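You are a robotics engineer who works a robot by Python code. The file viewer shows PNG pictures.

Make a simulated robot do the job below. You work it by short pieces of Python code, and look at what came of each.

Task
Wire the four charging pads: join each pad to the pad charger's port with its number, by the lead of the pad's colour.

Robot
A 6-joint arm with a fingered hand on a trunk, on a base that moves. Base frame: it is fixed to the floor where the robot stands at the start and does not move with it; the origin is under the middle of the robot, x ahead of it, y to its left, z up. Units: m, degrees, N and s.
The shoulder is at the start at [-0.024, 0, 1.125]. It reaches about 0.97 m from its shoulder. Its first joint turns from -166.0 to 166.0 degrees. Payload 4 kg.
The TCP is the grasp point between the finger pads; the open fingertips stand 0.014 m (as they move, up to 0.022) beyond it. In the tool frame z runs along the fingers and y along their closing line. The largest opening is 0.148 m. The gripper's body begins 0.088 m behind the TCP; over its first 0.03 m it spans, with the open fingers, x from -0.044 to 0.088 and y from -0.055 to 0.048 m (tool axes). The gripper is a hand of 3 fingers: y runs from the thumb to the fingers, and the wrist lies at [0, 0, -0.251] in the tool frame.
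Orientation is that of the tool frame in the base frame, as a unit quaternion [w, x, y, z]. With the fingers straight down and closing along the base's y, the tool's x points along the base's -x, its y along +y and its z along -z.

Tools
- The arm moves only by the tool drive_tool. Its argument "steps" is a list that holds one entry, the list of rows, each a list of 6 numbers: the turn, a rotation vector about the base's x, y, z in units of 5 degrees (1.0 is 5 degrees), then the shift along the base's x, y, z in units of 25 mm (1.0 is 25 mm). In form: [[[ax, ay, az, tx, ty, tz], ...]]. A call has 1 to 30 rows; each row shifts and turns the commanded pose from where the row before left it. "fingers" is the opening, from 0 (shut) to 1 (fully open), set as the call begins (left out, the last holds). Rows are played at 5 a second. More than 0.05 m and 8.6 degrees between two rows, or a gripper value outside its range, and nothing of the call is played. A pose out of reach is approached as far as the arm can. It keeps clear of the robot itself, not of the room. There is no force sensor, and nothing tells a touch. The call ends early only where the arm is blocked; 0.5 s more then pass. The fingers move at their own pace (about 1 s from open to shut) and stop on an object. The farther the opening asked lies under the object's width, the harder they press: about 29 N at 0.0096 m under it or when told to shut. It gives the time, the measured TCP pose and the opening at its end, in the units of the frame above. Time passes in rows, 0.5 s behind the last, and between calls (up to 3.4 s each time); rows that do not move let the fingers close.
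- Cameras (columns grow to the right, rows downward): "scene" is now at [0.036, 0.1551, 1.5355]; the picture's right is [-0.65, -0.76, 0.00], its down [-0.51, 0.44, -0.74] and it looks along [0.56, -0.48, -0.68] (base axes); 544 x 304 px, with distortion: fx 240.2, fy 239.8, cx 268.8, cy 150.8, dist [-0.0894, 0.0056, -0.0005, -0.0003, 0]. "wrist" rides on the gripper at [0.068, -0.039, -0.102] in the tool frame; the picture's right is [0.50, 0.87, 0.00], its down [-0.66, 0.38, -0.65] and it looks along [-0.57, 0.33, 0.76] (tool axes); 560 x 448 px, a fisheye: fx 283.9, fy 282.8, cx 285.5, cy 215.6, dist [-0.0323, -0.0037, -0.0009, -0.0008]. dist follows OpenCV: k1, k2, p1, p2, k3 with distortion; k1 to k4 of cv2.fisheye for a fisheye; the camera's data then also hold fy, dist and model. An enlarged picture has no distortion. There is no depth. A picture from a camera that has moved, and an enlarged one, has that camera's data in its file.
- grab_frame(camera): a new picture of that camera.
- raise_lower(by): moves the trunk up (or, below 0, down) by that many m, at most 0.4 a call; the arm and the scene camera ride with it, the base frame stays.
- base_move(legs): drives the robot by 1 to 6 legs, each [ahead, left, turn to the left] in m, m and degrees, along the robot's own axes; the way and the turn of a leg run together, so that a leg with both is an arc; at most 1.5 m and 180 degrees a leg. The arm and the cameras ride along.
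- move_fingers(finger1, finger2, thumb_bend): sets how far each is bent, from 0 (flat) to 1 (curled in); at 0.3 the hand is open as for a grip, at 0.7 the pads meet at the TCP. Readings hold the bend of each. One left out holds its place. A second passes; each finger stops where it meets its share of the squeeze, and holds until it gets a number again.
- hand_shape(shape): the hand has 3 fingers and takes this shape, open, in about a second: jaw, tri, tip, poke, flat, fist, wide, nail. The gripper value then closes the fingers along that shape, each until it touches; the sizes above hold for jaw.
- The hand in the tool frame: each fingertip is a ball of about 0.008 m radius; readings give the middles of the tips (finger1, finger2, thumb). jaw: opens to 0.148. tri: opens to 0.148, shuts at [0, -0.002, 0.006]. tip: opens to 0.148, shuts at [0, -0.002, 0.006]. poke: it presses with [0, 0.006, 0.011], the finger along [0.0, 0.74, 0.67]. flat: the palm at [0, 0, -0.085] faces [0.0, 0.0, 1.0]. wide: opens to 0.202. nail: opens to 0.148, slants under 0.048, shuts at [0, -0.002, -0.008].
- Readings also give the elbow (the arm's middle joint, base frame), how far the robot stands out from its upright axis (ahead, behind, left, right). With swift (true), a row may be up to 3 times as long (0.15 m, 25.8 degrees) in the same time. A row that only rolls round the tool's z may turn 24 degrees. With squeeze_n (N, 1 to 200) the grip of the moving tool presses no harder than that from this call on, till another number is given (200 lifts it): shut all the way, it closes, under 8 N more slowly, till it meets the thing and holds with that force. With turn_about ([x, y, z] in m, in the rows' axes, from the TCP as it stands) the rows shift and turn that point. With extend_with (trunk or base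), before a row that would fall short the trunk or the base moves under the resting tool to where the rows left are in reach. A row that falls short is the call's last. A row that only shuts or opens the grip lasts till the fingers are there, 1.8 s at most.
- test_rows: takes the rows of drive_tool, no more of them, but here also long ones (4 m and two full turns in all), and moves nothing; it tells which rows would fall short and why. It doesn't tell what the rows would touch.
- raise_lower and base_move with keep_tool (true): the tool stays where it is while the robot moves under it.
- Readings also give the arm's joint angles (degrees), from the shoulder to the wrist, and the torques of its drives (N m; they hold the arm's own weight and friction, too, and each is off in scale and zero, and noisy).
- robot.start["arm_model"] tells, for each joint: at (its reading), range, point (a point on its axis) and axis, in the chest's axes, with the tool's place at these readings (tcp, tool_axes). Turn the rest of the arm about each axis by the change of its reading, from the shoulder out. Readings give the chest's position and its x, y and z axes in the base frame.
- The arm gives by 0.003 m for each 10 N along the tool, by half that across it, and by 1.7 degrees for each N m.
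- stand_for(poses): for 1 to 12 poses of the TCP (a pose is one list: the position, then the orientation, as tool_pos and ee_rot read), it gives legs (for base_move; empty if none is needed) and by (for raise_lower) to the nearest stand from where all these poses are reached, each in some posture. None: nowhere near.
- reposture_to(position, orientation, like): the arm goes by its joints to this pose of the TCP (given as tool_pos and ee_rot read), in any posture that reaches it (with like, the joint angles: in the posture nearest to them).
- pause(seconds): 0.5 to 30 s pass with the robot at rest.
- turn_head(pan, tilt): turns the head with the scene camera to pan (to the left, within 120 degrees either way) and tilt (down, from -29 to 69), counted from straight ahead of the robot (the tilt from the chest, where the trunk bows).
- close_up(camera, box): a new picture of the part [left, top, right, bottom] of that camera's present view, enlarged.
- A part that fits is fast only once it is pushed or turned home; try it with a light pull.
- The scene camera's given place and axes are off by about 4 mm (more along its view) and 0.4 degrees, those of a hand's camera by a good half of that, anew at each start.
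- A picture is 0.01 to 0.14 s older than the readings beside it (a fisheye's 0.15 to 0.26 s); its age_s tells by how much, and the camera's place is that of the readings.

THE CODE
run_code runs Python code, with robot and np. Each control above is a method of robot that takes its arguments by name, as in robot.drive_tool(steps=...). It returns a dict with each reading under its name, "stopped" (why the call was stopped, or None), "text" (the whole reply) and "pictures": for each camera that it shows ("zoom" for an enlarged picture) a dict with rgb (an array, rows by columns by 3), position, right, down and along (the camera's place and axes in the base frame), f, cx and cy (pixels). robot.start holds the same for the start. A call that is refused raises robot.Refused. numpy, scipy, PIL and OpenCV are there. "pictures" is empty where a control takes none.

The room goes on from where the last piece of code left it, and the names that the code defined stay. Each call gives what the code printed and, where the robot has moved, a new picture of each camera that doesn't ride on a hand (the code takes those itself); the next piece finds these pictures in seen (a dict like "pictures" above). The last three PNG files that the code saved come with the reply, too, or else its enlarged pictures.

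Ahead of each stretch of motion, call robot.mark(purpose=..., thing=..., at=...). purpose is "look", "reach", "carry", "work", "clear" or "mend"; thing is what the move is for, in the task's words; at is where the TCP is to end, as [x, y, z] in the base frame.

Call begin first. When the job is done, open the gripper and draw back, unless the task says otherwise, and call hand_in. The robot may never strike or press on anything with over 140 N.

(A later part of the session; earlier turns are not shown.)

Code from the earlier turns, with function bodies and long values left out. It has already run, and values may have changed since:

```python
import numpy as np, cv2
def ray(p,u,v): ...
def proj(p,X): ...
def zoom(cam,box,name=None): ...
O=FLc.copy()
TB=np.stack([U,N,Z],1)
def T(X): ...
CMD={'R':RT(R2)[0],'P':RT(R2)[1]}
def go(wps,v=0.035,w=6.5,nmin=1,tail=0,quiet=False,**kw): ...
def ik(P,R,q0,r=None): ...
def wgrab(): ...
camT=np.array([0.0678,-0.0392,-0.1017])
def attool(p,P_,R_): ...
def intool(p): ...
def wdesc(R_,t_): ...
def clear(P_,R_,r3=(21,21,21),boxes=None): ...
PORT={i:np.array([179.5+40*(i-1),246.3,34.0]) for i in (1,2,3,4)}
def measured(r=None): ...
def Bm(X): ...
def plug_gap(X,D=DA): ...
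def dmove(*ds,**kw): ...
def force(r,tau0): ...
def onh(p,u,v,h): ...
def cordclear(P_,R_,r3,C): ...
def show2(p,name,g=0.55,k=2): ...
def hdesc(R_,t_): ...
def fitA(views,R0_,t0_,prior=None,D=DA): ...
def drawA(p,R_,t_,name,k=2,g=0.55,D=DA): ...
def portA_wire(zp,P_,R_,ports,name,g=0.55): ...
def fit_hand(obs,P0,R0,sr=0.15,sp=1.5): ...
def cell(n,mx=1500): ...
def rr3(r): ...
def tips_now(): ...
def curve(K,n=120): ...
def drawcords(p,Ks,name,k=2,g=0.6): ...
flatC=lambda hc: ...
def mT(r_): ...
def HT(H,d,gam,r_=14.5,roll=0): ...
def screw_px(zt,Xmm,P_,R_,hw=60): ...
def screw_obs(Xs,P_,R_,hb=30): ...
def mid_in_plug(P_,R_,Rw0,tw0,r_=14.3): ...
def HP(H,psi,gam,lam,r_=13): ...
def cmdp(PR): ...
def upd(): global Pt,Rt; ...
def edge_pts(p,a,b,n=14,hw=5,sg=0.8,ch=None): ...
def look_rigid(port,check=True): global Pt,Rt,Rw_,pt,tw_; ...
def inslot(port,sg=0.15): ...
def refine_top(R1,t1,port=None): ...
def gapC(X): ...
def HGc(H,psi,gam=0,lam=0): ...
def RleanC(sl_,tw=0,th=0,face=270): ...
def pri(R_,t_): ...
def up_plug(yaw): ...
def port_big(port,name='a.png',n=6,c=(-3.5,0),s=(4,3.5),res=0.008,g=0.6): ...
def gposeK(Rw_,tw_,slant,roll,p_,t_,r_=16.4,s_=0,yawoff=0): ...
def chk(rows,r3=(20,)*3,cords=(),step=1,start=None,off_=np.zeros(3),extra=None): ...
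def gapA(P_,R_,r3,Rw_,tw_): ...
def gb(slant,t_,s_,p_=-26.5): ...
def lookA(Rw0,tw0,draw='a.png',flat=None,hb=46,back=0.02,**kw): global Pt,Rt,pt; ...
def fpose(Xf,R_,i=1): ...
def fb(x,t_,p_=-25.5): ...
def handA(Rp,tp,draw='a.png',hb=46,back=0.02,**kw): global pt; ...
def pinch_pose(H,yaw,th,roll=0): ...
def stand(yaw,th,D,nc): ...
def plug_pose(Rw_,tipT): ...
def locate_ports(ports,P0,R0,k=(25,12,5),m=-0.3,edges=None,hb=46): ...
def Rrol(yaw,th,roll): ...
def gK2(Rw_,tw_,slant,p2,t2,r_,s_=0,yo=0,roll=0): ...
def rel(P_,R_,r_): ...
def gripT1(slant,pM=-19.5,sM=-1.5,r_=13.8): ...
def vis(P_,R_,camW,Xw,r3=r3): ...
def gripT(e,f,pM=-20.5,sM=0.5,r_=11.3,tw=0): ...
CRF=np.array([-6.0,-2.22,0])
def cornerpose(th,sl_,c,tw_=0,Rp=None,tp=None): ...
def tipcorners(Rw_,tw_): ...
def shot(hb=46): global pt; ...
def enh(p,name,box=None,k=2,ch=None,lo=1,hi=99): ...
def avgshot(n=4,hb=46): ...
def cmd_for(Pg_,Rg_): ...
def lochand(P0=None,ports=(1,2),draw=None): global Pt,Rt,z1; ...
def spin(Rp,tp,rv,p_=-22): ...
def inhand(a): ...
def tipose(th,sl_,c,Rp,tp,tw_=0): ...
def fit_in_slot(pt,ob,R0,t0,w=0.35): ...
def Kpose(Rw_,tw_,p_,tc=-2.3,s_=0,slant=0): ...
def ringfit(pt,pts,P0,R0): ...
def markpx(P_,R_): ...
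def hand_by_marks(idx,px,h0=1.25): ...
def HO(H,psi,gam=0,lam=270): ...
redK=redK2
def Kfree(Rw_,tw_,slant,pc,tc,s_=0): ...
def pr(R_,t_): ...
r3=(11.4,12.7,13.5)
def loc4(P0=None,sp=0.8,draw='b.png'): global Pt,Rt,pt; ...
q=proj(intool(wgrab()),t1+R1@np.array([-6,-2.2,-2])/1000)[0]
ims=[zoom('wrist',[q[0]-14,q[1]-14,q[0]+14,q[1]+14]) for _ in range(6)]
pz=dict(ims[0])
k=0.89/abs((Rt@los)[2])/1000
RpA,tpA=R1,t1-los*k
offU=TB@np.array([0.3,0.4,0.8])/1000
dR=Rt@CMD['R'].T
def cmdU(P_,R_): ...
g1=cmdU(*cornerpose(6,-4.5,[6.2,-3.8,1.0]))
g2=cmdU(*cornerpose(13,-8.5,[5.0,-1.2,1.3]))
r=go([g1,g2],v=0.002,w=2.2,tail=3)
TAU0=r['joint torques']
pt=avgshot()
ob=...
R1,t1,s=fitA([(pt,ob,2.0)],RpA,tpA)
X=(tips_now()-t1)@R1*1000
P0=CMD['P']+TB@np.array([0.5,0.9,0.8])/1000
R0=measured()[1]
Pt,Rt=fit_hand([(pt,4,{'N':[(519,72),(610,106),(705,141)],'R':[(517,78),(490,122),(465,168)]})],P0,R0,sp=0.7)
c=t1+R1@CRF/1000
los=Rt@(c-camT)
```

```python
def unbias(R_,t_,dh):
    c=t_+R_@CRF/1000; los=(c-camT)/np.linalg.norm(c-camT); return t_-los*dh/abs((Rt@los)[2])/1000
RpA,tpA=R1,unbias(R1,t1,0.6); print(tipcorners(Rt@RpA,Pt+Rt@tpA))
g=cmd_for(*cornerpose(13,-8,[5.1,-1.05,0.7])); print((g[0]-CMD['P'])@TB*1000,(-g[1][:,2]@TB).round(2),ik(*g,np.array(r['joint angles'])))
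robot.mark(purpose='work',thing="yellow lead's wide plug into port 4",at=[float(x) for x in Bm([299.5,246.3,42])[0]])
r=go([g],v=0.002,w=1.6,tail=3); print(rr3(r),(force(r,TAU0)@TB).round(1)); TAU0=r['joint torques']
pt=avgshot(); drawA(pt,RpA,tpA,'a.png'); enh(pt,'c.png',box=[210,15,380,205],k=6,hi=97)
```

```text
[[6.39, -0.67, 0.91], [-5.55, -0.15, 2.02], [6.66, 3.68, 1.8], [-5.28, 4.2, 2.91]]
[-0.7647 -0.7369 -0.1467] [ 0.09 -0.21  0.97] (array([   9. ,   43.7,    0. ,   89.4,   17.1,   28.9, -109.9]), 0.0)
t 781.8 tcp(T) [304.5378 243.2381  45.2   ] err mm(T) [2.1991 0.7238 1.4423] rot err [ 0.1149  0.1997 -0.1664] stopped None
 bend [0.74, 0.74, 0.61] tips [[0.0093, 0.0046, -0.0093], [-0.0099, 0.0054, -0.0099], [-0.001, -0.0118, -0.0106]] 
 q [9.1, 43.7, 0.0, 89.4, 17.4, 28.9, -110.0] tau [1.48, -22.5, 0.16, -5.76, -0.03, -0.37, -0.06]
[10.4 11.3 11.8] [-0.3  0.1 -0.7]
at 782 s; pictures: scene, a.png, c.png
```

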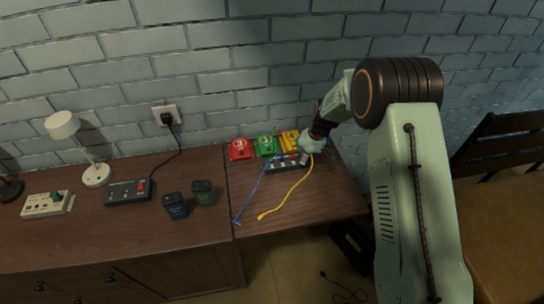

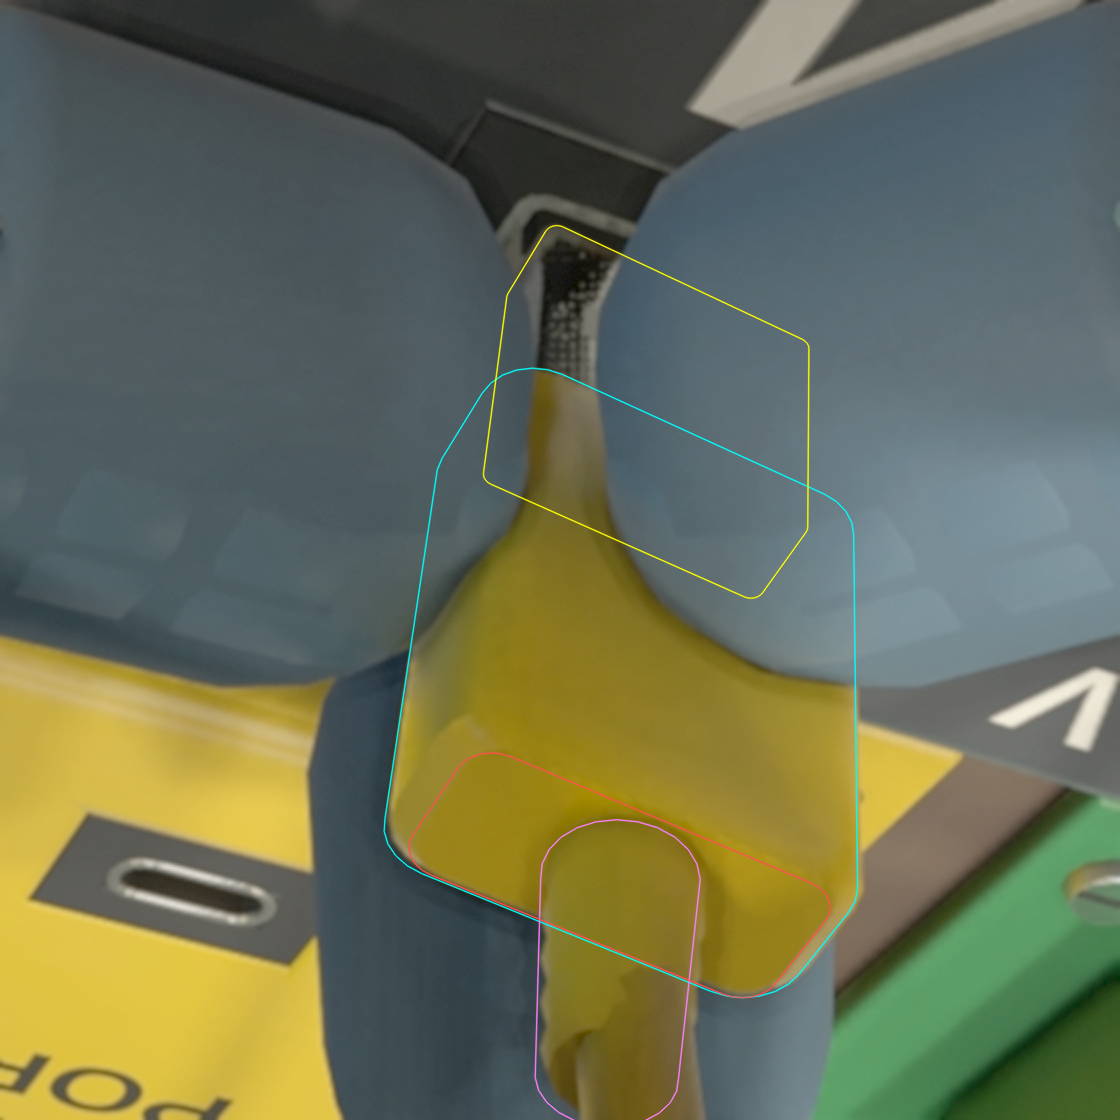

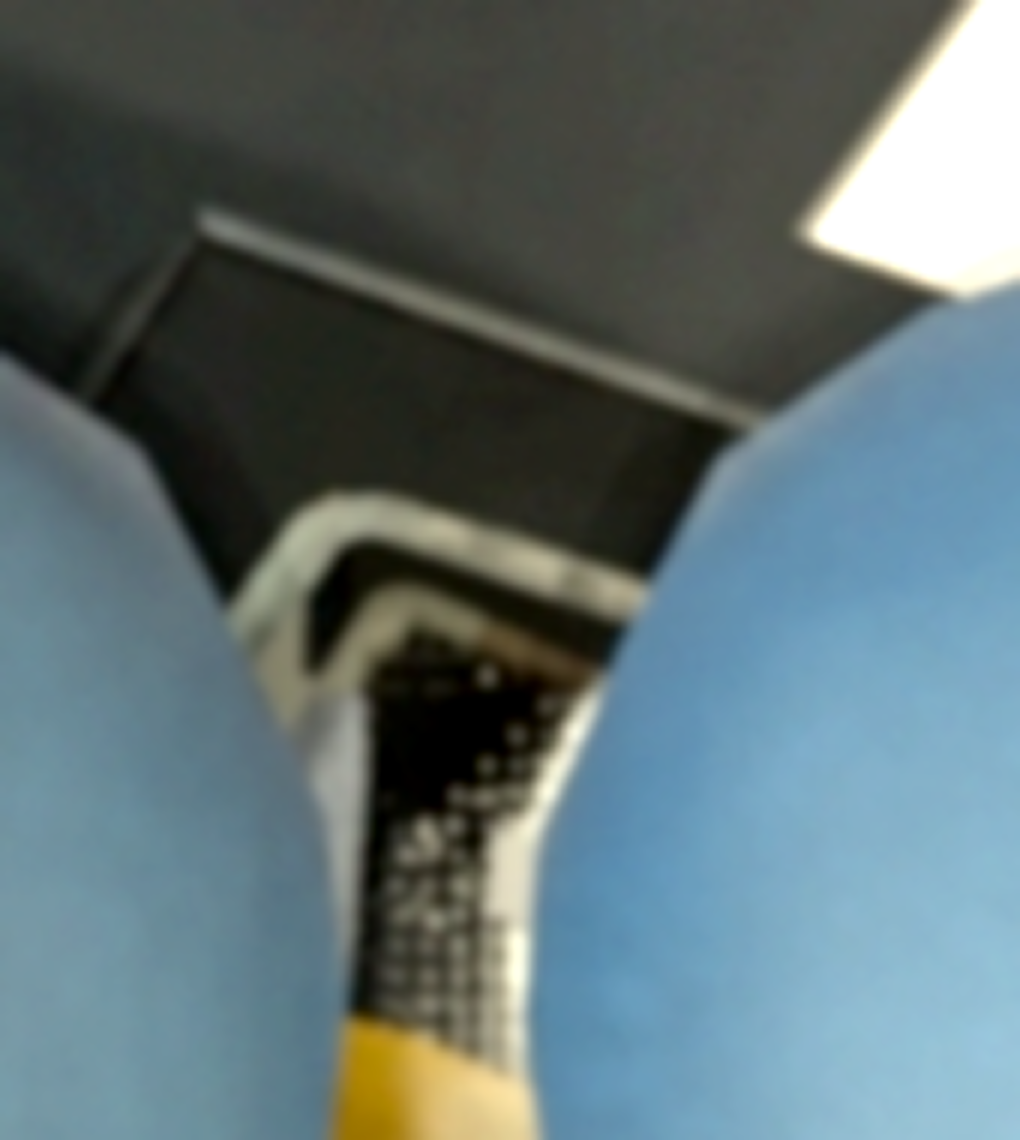

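```python
P0=CMD['P']+TB@np.array([0.8,0.8,1.0])/1000; R0=measured()[1]
Pt,Rt=fit_hand([(pt,4,{'N':[(490,104),(583,137),(672,169)],'R':[(488,110),(473,134),(458,158)]})],P0,R0,sp=0.7)
print(tipcorners(Rt@RpA,Pt+Rt@tpA),wdesc(Rt@RpA,Pt+Rt@tpA))
def c6(p,x0=210,y0=15): return (np.array(p,float)+0.5)/6-0.5+[x0,y0]
zw_=attool(pt,Pt,Rt)
for nm,p in {'ring out':(480,522),'ring in':(465,568),'tip edge':(450,600),'strip end':(440,640),'ring out R':(275,555),'ring in R':(320,590),'tip R':(350,622)}.items():
    q=c6(p); print(nm,(T(onh(zw_,q[0],q[1],34.1))*1000-PORT[4]).round(2))
def mirror_hit(p,Rw_,tw_):
    q=c6(p); o_,d_=ray(zw_,q[0],q[1]); n_=-Rw_[:,1]; X0=tw_+n_*0.00222; k=((X0-o_)@n_)/(d_@n_); X=o_+k*d_; d2=d_-2*(d_@n_)*n_
    Y=X+d2*((O[2]+0.0341-X[2])/d2[2]); return (T(Y)*1000-PORT[4]).round(2),(((X-tw_)@Rw_)*1000).round(2)
for dh in (-0.5,0,0.5,1.0):
    tp_=unbias(RpA,tpA,dh); print(dh,tipcorners(Rt@RpA,Pt+Rt@tp_)[0],mirror_hit((440,640),Rt@RpA,Pt+Rt@tp_),mirror_hit((450,602),Rt@RpA,Pt+Rt@tp_))
```

```text
true-cmd [0.85 0.35 0.55] rot [-0.    0.   -0.01] sd [0.25 0.59 0.62] res [ 0.2 -0.  -0.1  0.2 -0.  -0.2]
[[5.57, -1.88, 0.16], [-6.3, -1.9, 1.88], [5.71, 2.45, 1.14], [-6.17, 2.43, 2.86]] tip [299.2  246.57  35.51] axis [-0.14   0.222 -0.965] (yaw 122.3) top [0.03  0.975 0.22 ]
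ring out [ 4.97 -3.25  0.1 ]
ring in [ 4.76 -2.36  0.1 ]
tip edge [ 4.67 -1.71  0.1 ]
strip end [ 4.45 -0.93  0.1 ]
ring out R [ 7.11 -1.42  0.1 ]
ring in R [ 6.29 -1.08  0.1 ]
tip R [ 5.67 -0.7   0.1 ]
-0.5 [5.34, -1.37, -0.34] (array([ 4.5 , -1.83,  0.1 ]), array([-5.25, -2.22, -1.03])) (array([ 4.63, -1.29,  0.1 ]), array([-5.17, -2.22, -0.03]))
0 [5.57, -1.88, 0.16] (array([ 4.54, -2.51,  0.1 ]), array([-5.25, -2.22, -1.04])) (array([ 4.67, -1.97,  0.1 ]), array([-5.17, -2.22, -0.04]))
0.5 [5.8, -2.39, 0.66] (array([ 4.58, -3.19,  0.1 ]), array([-5.25, -2.22, -1.04])) (array([ 4.71, -2.64,  0.1 ]), array([-5.16, -2.22, -0.05]))
1.0 [6.03, -2.89, 1.16] (array([ 4.62, -3.87,  0.1 ]), array([-5.24, -2.22, -1.05])) (array([ 4.75, -3.32,  0.1 ]), array([-5.16, -2.22, -0.06]))
at 782 s; pictures: none, as the robot has not moved
```

```python
tpA=unbias(RpA,tpA,0.55)
r=dmove([-0.4,0.9,0],[-0.1,0.4,-0.5],tail=3); print(rr3(r),(force(r,TAU0)@TB).round(1))
pt=avgshot(); drawA(pt,RpA,tpA,'a.png'); enh(pt,'c.png',box=[210,15,380,205],k=6,hi=97)
```

```text
t 782.9 tcp(T) [303.188  244.9168  45.    ] err mm(T) [1.3494 1.1025 1.7423] rot err [ 0.1149  0.1997 -0.1664] stopped None
 bend [0.74, 0.74, 0.61] tips [[0.0093, 0.0046, -0.0093], [-0.0099, 0.0054, -0.0099], [-0.001, -0.0118, -0.0106]] 
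 q [9.0, 43.8, 0.0, 89.1, 17.2, 29.0, -109.7] tau [1.57, -22.49, 0.14, -5.21, 0.04, -0.41, -0.11]
[10.4 11.3 11.8] [ 0.2 -0.   1.1]
at 783 s; pictures: scene, a.png, c.png
```

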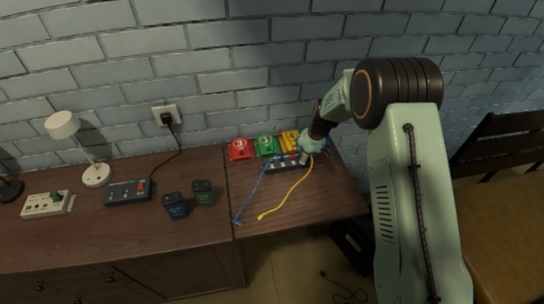

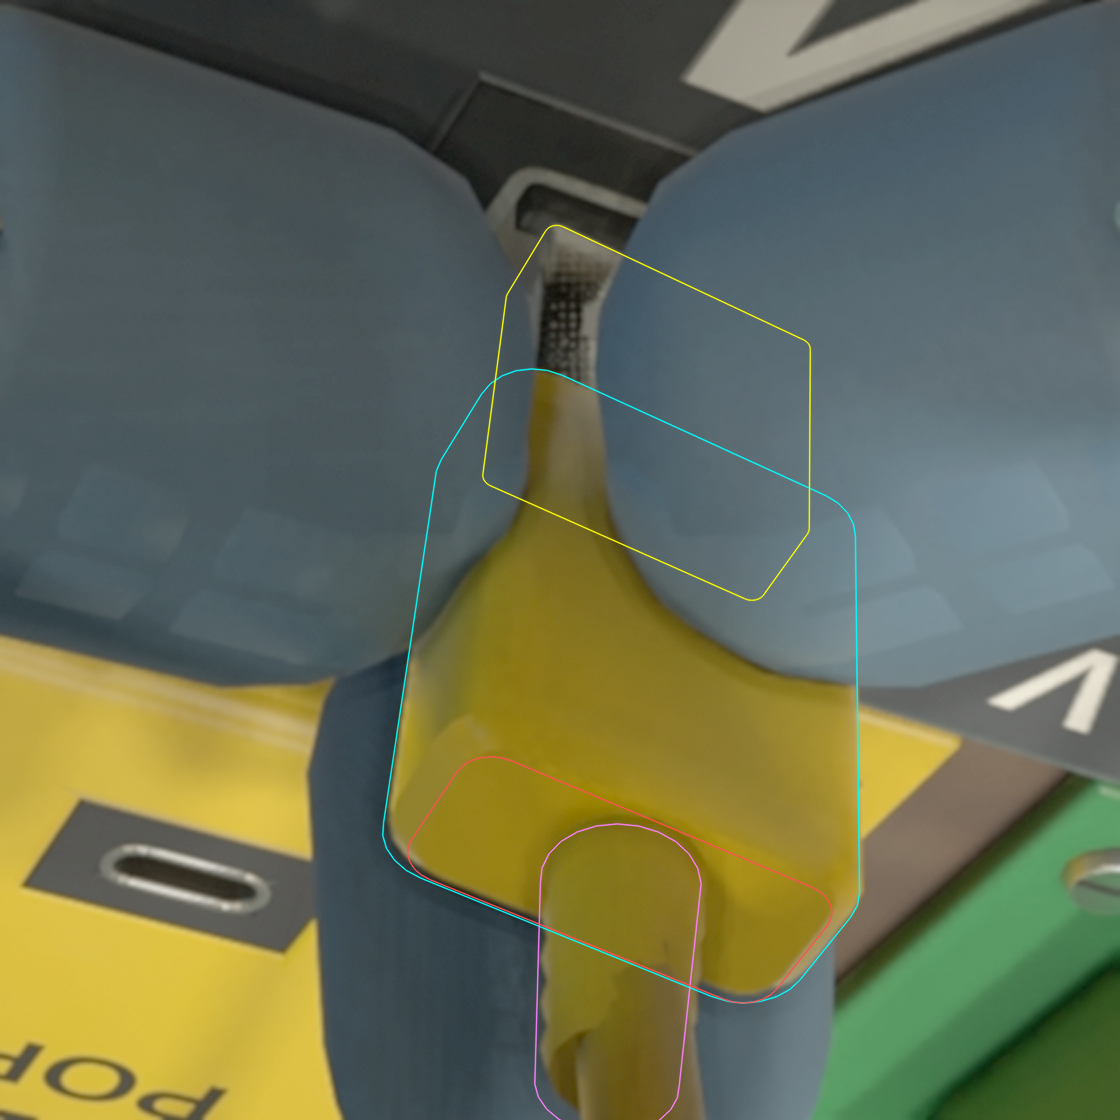

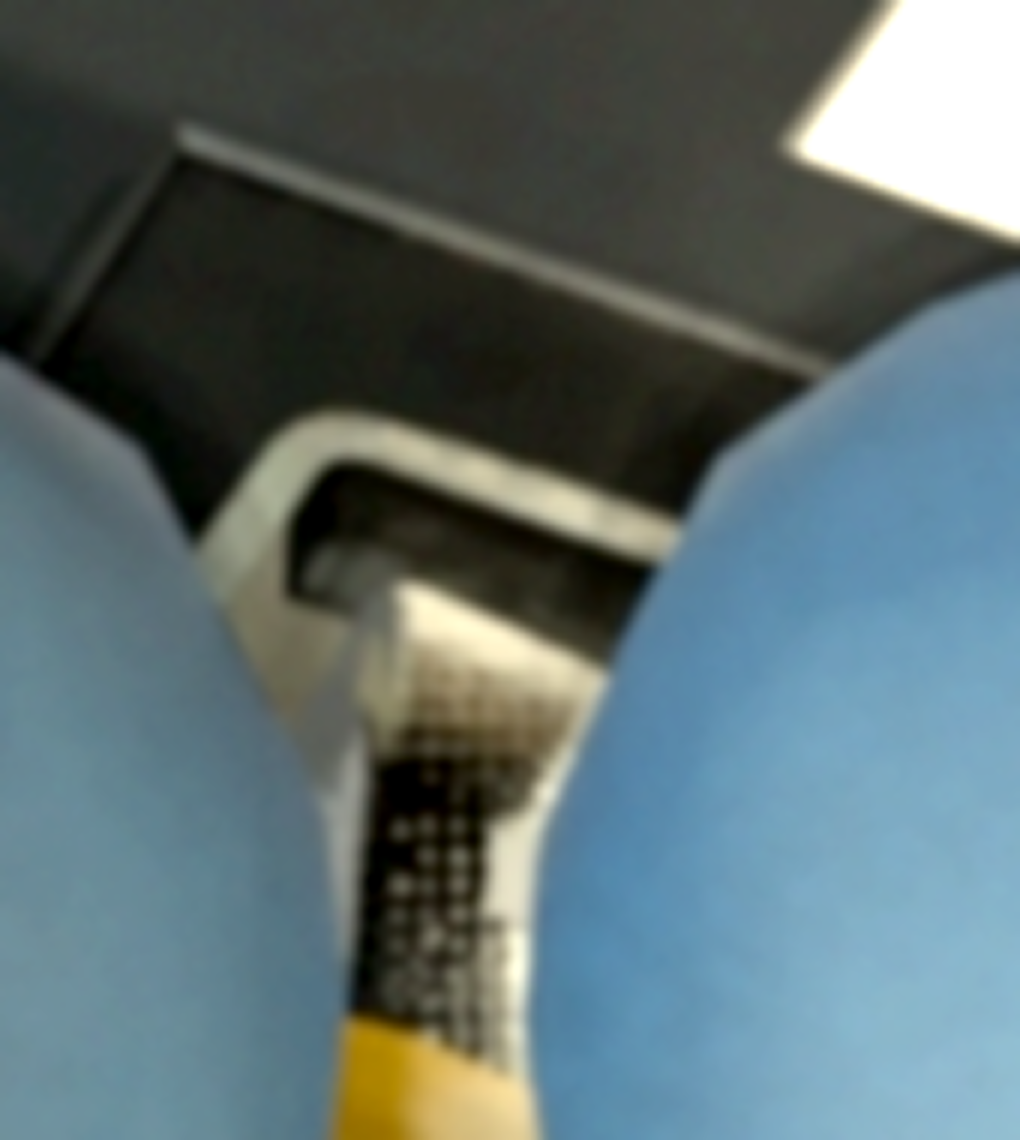

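```python
def corner_by_mirror(Npk,Rpk,pend,x0=210,y0=15):
    global Pt,Rt,zw_
    P0=CMD['P']+TB@np.array([0.85,0.4,0.6])/1000; R0=measured()[1]
    cv=lambda L:[tuple((c6(p,x0,y0)+0.5)*2-0.5) for p in L]
    Pt,Rt=fit_hand([(pt,4,{'N':cv(Npk),'R':cv(Rpk)})],P0,R0,sp=0.7); zw_=attool(pt,Pt,Rt)
    for dh in (-0.5,0,0.5,1.0):
        tp_=unbias(RpA,tpA,dh); print(dh,tipcorners(Rt@RpA,Pt+Rt@tp_),mirror_hit(pend,Rt@RpA,Pt+Rt@tp_)[0])
corner_by_mirror([(190,140),(490,255),(810,372)],[(180,160),(115,252),(50,345)],(440,750))
```

```text
true-cmd [0.28 0.42 0.79] rot [ 0.   -0.01  0.02] sd [0.21 0.48 0.52] res [-0.5  0.2  0.3 -0.4  0.1  0.5]
-0.5 [[4.53, -0.56, -0.05], [-7.34, -0.58, 1.67], [4.66, 3.77, 0.93], [-7.21, 3.75, 2.64]] [ 2.84 -2.55  0.1 ]
0 [[4.76, -1.06, 0.45], [-7.12, -1.09, 2.17], [4.89, 3.27, 1.43], [-6.98, 3.24, 3.14]] [ 2.88 -3.22  0.1 ]
0.5 [[4.99, -1.57, 0.95], [-6.89, -1.59, 2.67], [5.12, 2.76, 1.93], [-6.75, 2.73, 3.64]] [ 2.92 -3.9   0.1 ]
1.0 [[5.22, -2.08, 1.45], [-6.66, -2.1, 3.17], [5.35, 2.25, 2.43], [-6.52, 2.23, 4.14]] [ 2.96 -4.58  0.1 ]
at 783 s; pictures: none, as the robot has not moved
```

```python
r=dmove([0.2,-0.1,-0.8],[0.3,-0.3,-0.6],[0.6,-0.5,-0.4],[0.5,-0.3,-0.6],tail=3); print(rr3(r),(force(r,TAU0)@TB).round(1))
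pt=avgshot(); drawA(pt,RpA,tpA,'a.png'); enh(pt,'c.png',box=[210,15,380,205],k=6,hi=97)
```

```text
t 784.4 tcp(T) [302.7683 244.5794  42.7   ] err mm(T) [-0.6703  1.9651  1.8423] rot err [ 0.1149  0.1997 -0.1664] stopped None
 bend [0.74, 0.74, 0.61] tips [[0.0093, 0.0046, -0.0093], [-0.0099, 0.0054, -0.0099], [-0.001, -0.0118, -0.0106]] 
 q [9.1, 43.9, 0.0, 89.3, 17.4, 28.7, -110.1] tau [1.78, -22.36, 0.23, -5.06, 0.01, -0.33, -0.11]
[10.4 11.3 11.8] [-0.2 -0.4  1. ]
at 784 s; pictures: scene, a.png, c.png
```

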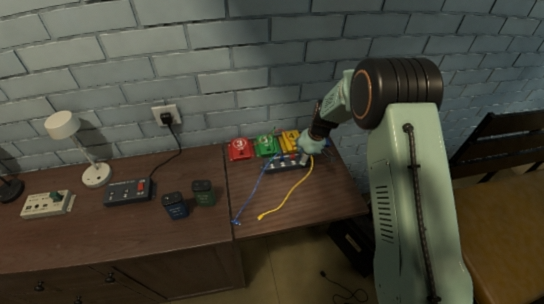

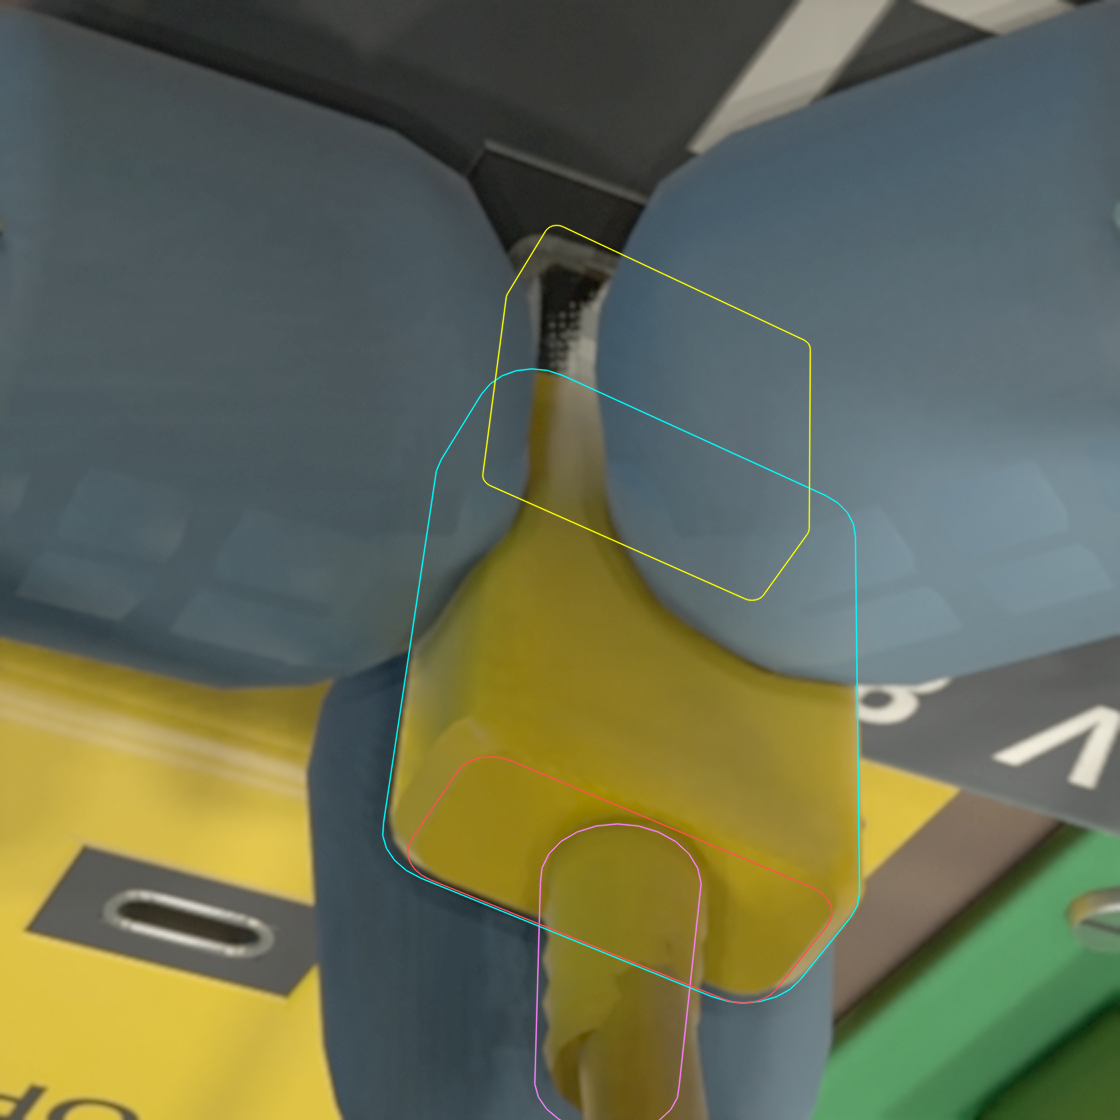

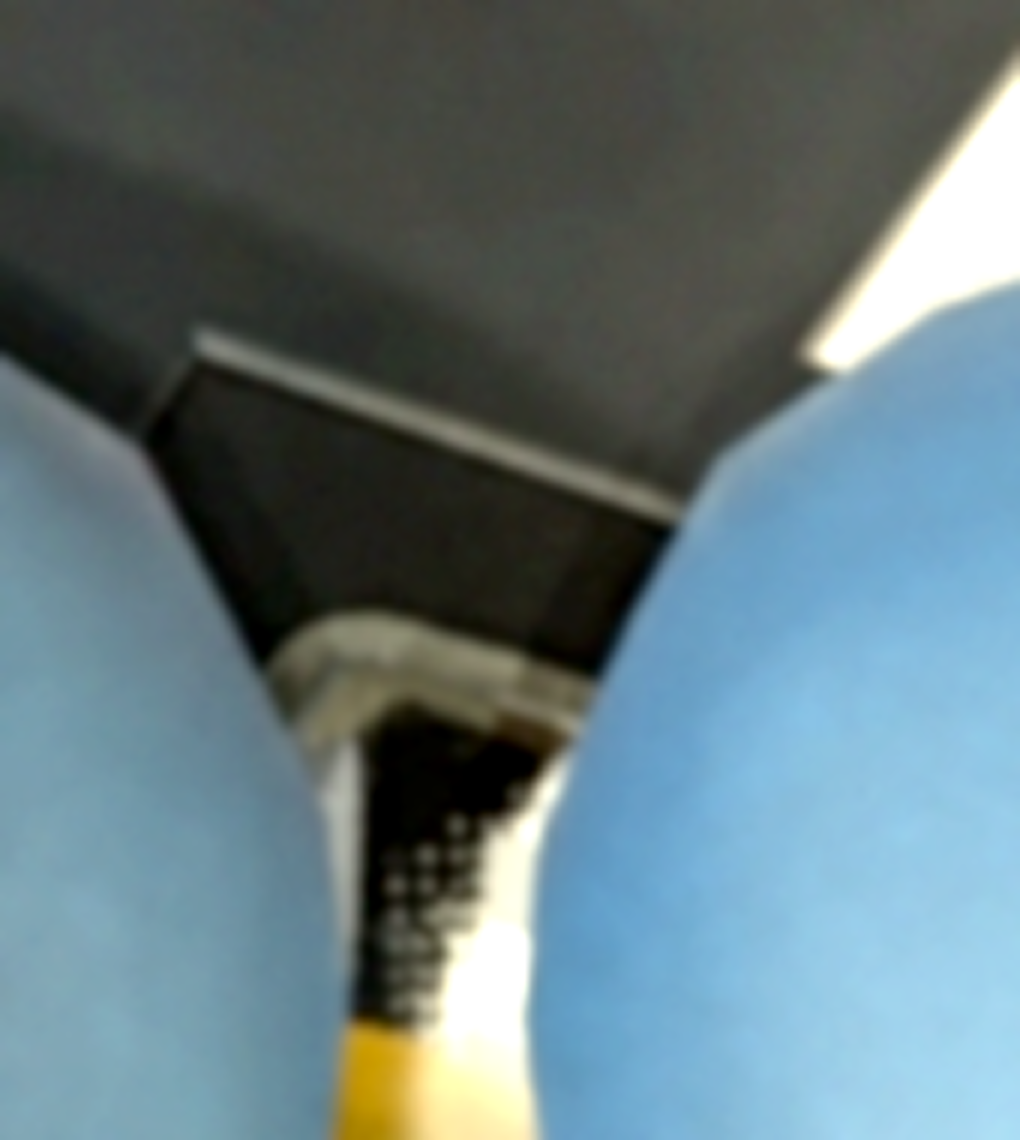

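```python
corner_by_mirror([(205,347),(440,432),(665,512)],[(198,368),(150,430)],(440,718))
print(clear(Pt,Rt,r3),hdesc(RpA,tpA))
for th,sl_,d in ((11,-5,2.3),(8,-2,2.8),(4,-1,3.5),(0,0,4),(0,0,7)):
    P_,R_=tipose(th,sl_,[0,0,-d],RpA,tpA); print(th,sl_,d,tipcorners(R_@RpA,P_+R_@tpA),(-R_[:,2]@TB).round(2),clear(P_,R_,r3).get('charger'),cordclear(P_,R_,r3,curve(redK)))
```

```text
true-cmd [-0.39  0.5   0.98] rot [0. 0. 0.] sd [0.24 0.54 0.56] res [-0.1  0.1  0.  -0.2  0.4]
-0.5 [[5.45, -1.68, -2.26], [-6.42, -1.7, -0.54], [5.58, 2.65, -1.28], [-6.29, 2.63, 0.44]] [ 4.8  -2.48  0.1 ]
0 [[5.68, -2.19, -1.76], [-6.2, -2.21, -0.04], [5.81, 2.14, -0.78], [-6.06, 2.12, 0.94]] [ 4.84 -3.16  0.1 ]
0.5 [[5.91, -2.69, -1.26], [-5.97, -2.71, 0.46], [6.04, 1.64, -0.28], [-5.83, 1.61, 1.44]] [ 4.88 -3.84  0.1 ]
1.0 [[6.14, -3.2, -0.76], [-5.74, -3.22, 0.96], [6.27, 1.13, 0.22], [-5.6, 1.11, 1.94]] [ 4.92 -4.51  0.1 ]
{'charger': (5.5, 0), 'table': 39.5} tool tip [-1.06  3.    9.04] axis tilt x -0.16 y 2.82 normal az 177.6
11 -5 2.3 [[5.94, -2.18, -3.24], [-6.01, -2.18, -2.2], [6.01, 2.18, -2.4], [-5.94, 2.18, -1.36]] [ 0.04 -0.19  0.98] (4.0, 0) (17.0, 31)
8 -2 2.8 [[5.99, -2.2, -3.32], [-6.01, -2.2, -2.9], [6.01, 2.2, -2.7], [-5.99, 2.2, -2.28]] [-0.01 -0.13  0.99] (4.0, 0) (15.5, 33)
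4 -1 3.5 [[6.0, -2.21, -3.76], [-6.0, -2.21, -3.55], [6.0, 2.21, -3.45], [-6.0, 2.21, -3.24]] [-0.03 -0.06  1.  ] (4.1, 0) (15.7, 33)
0 0 4 [[6.0, -2.22, -4.0], [-6.0, -2.22, -4.0], [6.0, 2.22, -4.0], [-6.0, 2.22, -4.0]] [-0.05  0.    1.  ] (4.2, 19) (15.0, 34)
0 0 7 [[6.0, -2.22, -7.0], [-6.0, -2.22, -7.0], [6.0, 2.22, -7.0], [-6.0, 2.22, -7.0]] [-0.05  0.    1.  ] (1.2, 19) (14.9, 34)
at 784 s; pictures: none, as the robot has not moved
```

```python
W=[tipose(th,sl_,[0.15,0.05,-d],RpA,tpA) for th,sl_,d in ((12,-6.5,1.4),(10,-4,2.1),(7,-2,2.7),(4,-1,3.2))]
r=go([cmd_for(*w_) for w_ in W],v=0.0015,w=1.7,tail=3); print(rr3(r),(force(r,TAU0)@TB).round(1))
pt=avgshot(); drawA(pt,RpA,tpA,'a.png'); enh(pt,'c.png',box=[210,35,380,225],k=6,hi=97); show2(wgrab(),'b.png',0.7,2)
```

```text
t 786.9 tcp(T) [305.717  244.8535  39.8   ] err mm(T) [3.0068 0.7886 0.947 ] rot err [ 0.1473 -0.0794 -0.1057] stopped None
 bend [0.74, 0.74, 0.61] tips [[0.0093, 0.0046, -0.0093], [-0.0104, 0.0035, -0.0089], [-0.001, -0.0118, -0.0106]] 
 q [5.6, 47.7, 0.0, 79.8, -1.5, 41.1, -92.1] tau [2.53, -21.99, 0.73, -4.57, -0.31, -0.08, -0.12]
[10.4 11.  11.8] [-0.8 -1.9  1.3]
at 787 s; pictures: scene, a.png, c.png, b.png
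```

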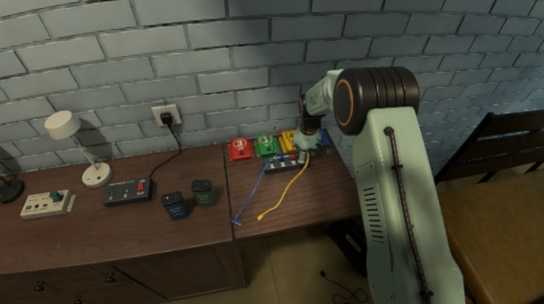

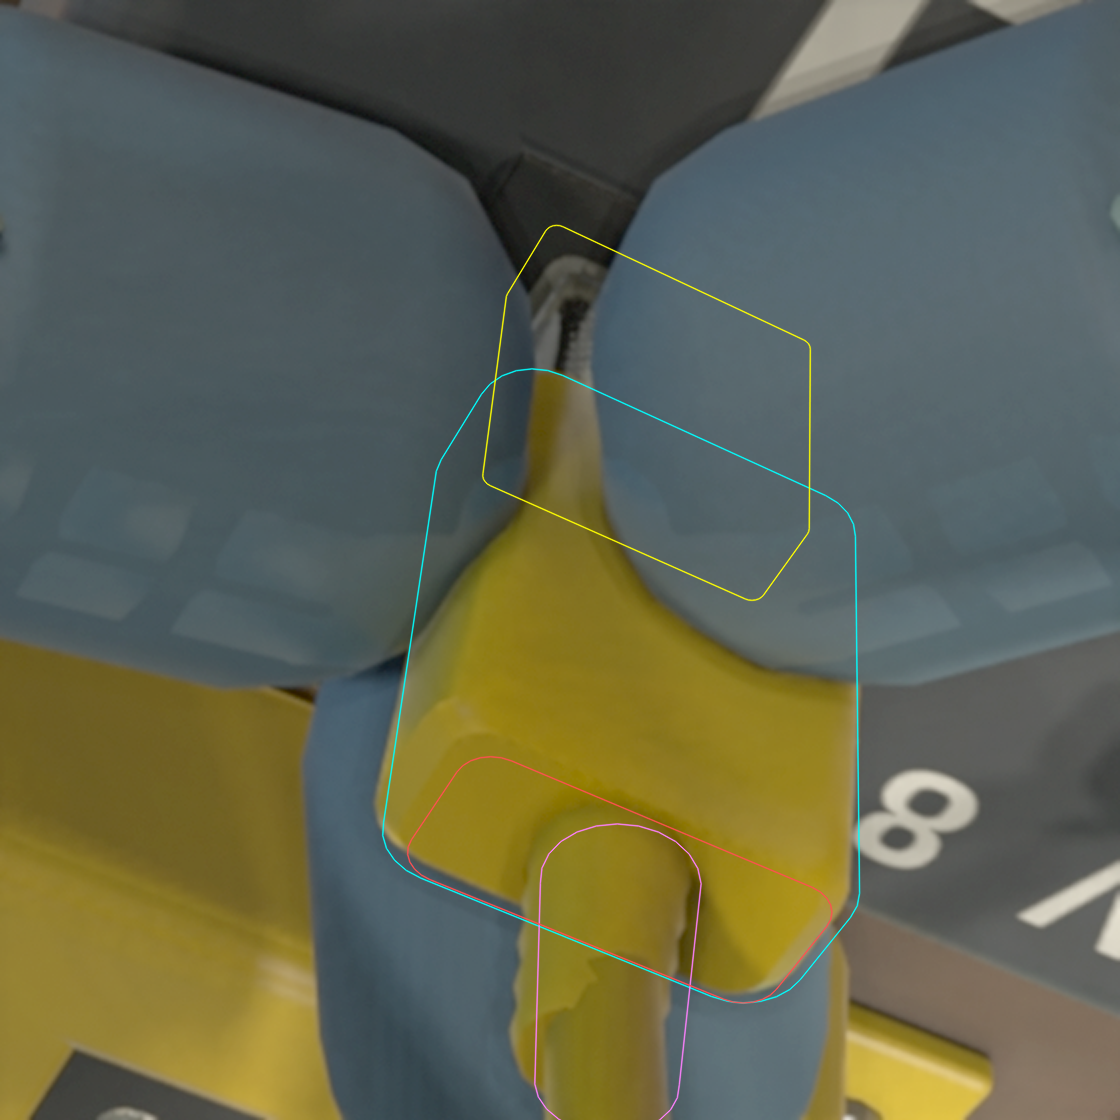

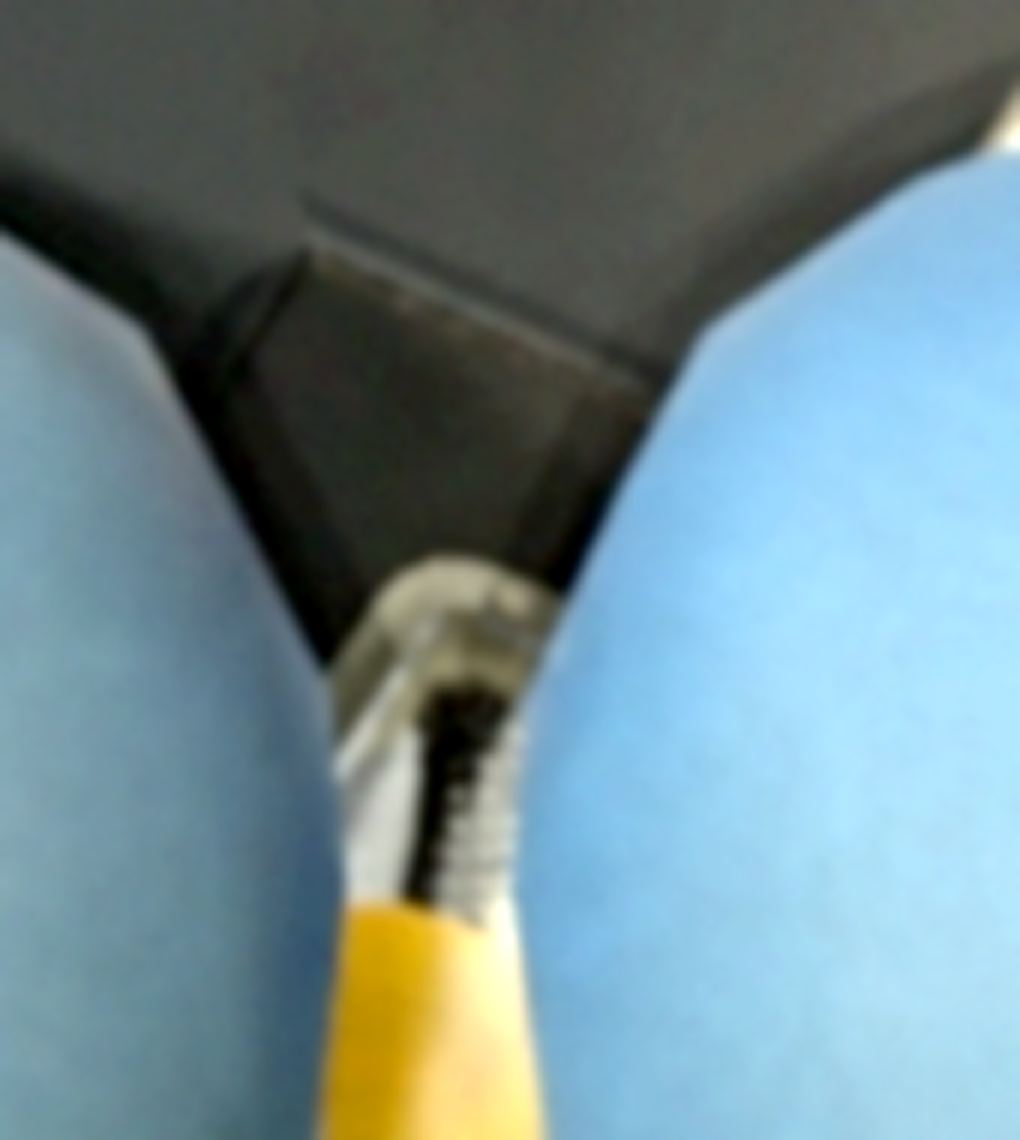

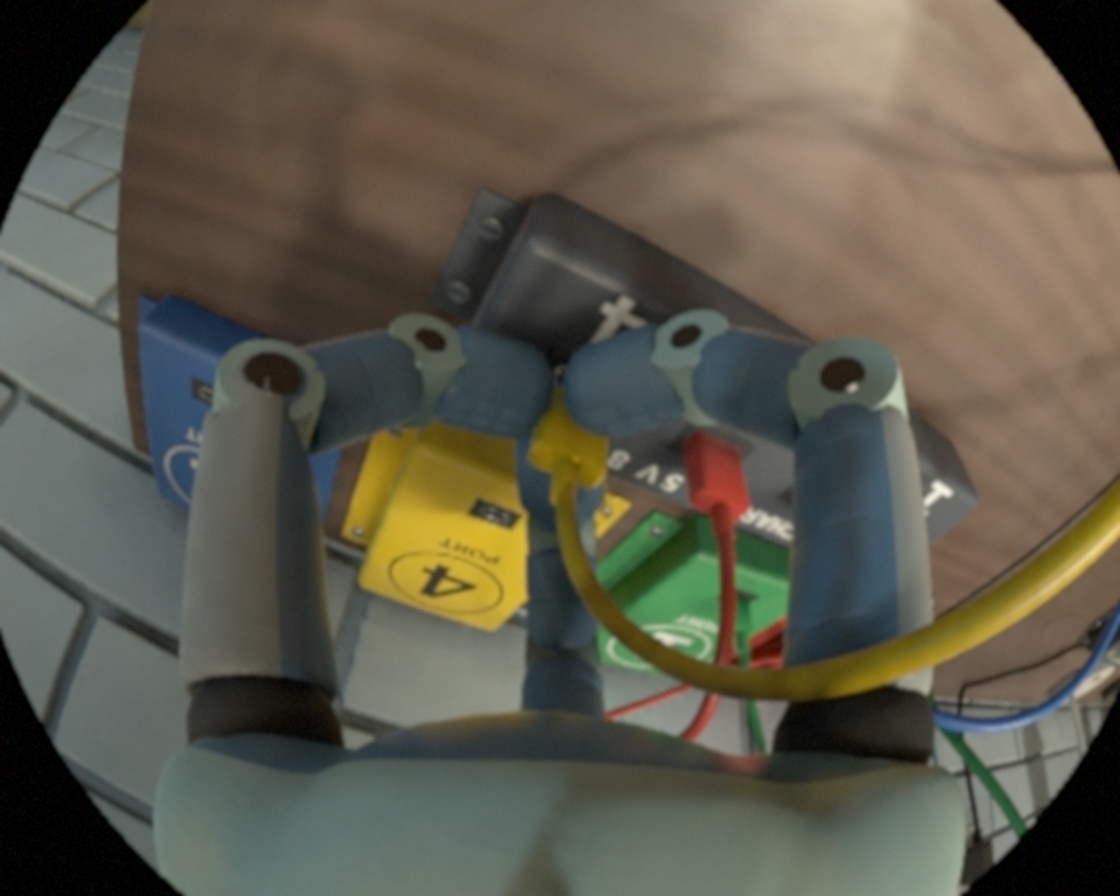

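```python
P0=CMD['P']+TB@np.array([1.2,0.7,1.1])/1000; R0=measured()[1]
cv=lambda L,x0=210,y0=35:[tuple((c6(p,x0,y0)+0.5)*2-0.5) for p in L]
Pt,Rt=fit_hand([(pt,4,{'N':cv([(315,240),(470,312),(630,385)]),'R':cv([(305,255),(230,365)])})],P0,R0,sp=0.7)
ob={'body':[(375,800),(383,755),(398,690),(406,660),(384,832),(410,856),(500,893),(700,982),(740,992),(770,984),(815,935),(848,890),(854,800),(858,700),(545,371),(565,378)],'rear':[(408,792),(445,745),(475,732),(520,748),(812,888),(812,915)],'rel':[(524,900),(512,1020),(688,890),(672,975)]}
R1,t1,s=fit_in_slot(pt,ob,*spin(RpA,tpA,[0,0,0])); print(hdesc(R1,t1),s.sd.round(2),round(s.cost,1)); print(tipcorners(Rt@R1,Pt+Rt@t1),wdesc(Rt@R1,Pt+Rt@t1))
X=(tips_now()-t1)@R1*1000; print(X.round(1).tolist(),plug_gap(X).round(1)); drawA(pt,R1,t1,'a.png'); print(clear(Pt,Rt,r3))
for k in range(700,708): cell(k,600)
```

```text
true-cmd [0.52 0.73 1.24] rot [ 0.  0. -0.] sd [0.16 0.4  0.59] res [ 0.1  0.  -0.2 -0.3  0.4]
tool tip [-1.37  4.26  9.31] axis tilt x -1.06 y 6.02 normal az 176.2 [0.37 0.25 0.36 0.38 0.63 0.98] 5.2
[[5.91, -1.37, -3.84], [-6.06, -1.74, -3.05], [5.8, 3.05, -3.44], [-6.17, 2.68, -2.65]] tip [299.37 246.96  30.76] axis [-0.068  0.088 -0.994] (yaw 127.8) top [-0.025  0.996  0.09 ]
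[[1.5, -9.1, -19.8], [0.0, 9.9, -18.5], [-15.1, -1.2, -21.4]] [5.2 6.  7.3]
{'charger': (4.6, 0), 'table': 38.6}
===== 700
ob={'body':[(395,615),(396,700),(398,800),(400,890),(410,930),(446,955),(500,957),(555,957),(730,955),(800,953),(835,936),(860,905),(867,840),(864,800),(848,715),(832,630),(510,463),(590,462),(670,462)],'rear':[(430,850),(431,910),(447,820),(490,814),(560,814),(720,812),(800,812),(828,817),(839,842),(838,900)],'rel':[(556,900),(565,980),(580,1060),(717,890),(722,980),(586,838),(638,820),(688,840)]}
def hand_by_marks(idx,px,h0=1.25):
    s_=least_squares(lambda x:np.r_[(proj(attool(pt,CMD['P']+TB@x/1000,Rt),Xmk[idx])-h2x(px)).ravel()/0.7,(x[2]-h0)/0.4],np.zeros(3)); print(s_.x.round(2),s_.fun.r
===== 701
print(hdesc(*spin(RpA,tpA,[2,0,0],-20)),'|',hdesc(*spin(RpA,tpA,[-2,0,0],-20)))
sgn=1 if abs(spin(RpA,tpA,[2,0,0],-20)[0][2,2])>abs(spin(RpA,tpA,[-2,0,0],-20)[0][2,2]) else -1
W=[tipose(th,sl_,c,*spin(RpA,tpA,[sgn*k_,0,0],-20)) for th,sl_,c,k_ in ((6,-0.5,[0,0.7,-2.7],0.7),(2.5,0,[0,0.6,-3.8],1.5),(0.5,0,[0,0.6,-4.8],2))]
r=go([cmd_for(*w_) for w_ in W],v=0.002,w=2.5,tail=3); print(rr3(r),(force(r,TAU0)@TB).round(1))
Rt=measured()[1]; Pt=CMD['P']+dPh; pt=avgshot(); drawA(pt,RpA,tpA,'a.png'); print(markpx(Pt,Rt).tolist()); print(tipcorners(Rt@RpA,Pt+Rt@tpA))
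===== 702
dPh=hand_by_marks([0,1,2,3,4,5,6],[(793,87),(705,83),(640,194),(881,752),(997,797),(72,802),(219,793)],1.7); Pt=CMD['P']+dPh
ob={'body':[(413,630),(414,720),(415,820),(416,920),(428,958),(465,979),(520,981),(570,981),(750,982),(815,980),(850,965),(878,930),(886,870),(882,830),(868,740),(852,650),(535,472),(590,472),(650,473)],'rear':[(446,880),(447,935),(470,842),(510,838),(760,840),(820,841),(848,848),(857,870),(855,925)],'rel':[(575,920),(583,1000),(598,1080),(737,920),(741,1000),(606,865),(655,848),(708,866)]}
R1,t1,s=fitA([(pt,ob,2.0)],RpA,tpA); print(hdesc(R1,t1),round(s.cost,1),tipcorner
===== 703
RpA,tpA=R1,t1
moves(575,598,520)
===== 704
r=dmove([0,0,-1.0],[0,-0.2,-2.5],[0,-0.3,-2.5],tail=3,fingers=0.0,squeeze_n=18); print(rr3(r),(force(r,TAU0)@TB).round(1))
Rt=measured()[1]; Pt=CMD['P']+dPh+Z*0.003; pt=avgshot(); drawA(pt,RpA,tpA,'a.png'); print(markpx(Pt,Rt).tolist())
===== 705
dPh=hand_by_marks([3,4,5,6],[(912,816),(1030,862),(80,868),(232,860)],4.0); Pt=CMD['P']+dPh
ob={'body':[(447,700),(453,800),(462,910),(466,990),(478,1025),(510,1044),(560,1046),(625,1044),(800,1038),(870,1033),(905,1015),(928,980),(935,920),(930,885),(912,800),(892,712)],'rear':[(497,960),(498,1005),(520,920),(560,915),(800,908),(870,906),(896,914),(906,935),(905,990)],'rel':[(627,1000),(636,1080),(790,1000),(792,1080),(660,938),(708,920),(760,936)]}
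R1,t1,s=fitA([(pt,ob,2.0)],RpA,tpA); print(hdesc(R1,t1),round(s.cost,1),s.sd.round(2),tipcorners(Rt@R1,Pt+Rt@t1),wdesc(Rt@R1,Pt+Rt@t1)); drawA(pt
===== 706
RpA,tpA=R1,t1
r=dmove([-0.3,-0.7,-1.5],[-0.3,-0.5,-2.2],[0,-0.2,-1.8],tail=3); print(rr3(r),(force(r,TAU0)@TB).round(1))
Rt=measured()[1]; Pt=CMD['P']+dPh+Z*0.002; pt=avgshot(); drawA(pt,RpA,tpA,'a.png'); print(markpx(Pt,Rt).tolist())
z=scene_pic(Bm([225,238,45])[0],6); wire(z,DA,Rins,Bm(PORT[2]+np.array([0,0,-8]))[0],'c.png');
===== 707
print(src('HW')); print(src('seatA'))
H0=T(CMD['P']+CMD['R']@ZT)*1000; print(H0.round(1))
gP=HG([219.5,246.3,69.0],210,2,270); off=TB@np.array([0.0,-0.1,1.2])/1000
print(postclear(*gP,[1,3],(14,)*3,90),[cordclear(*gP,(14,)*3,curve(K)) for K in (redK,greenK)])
at 787 s; pictures: scene, a.png
```

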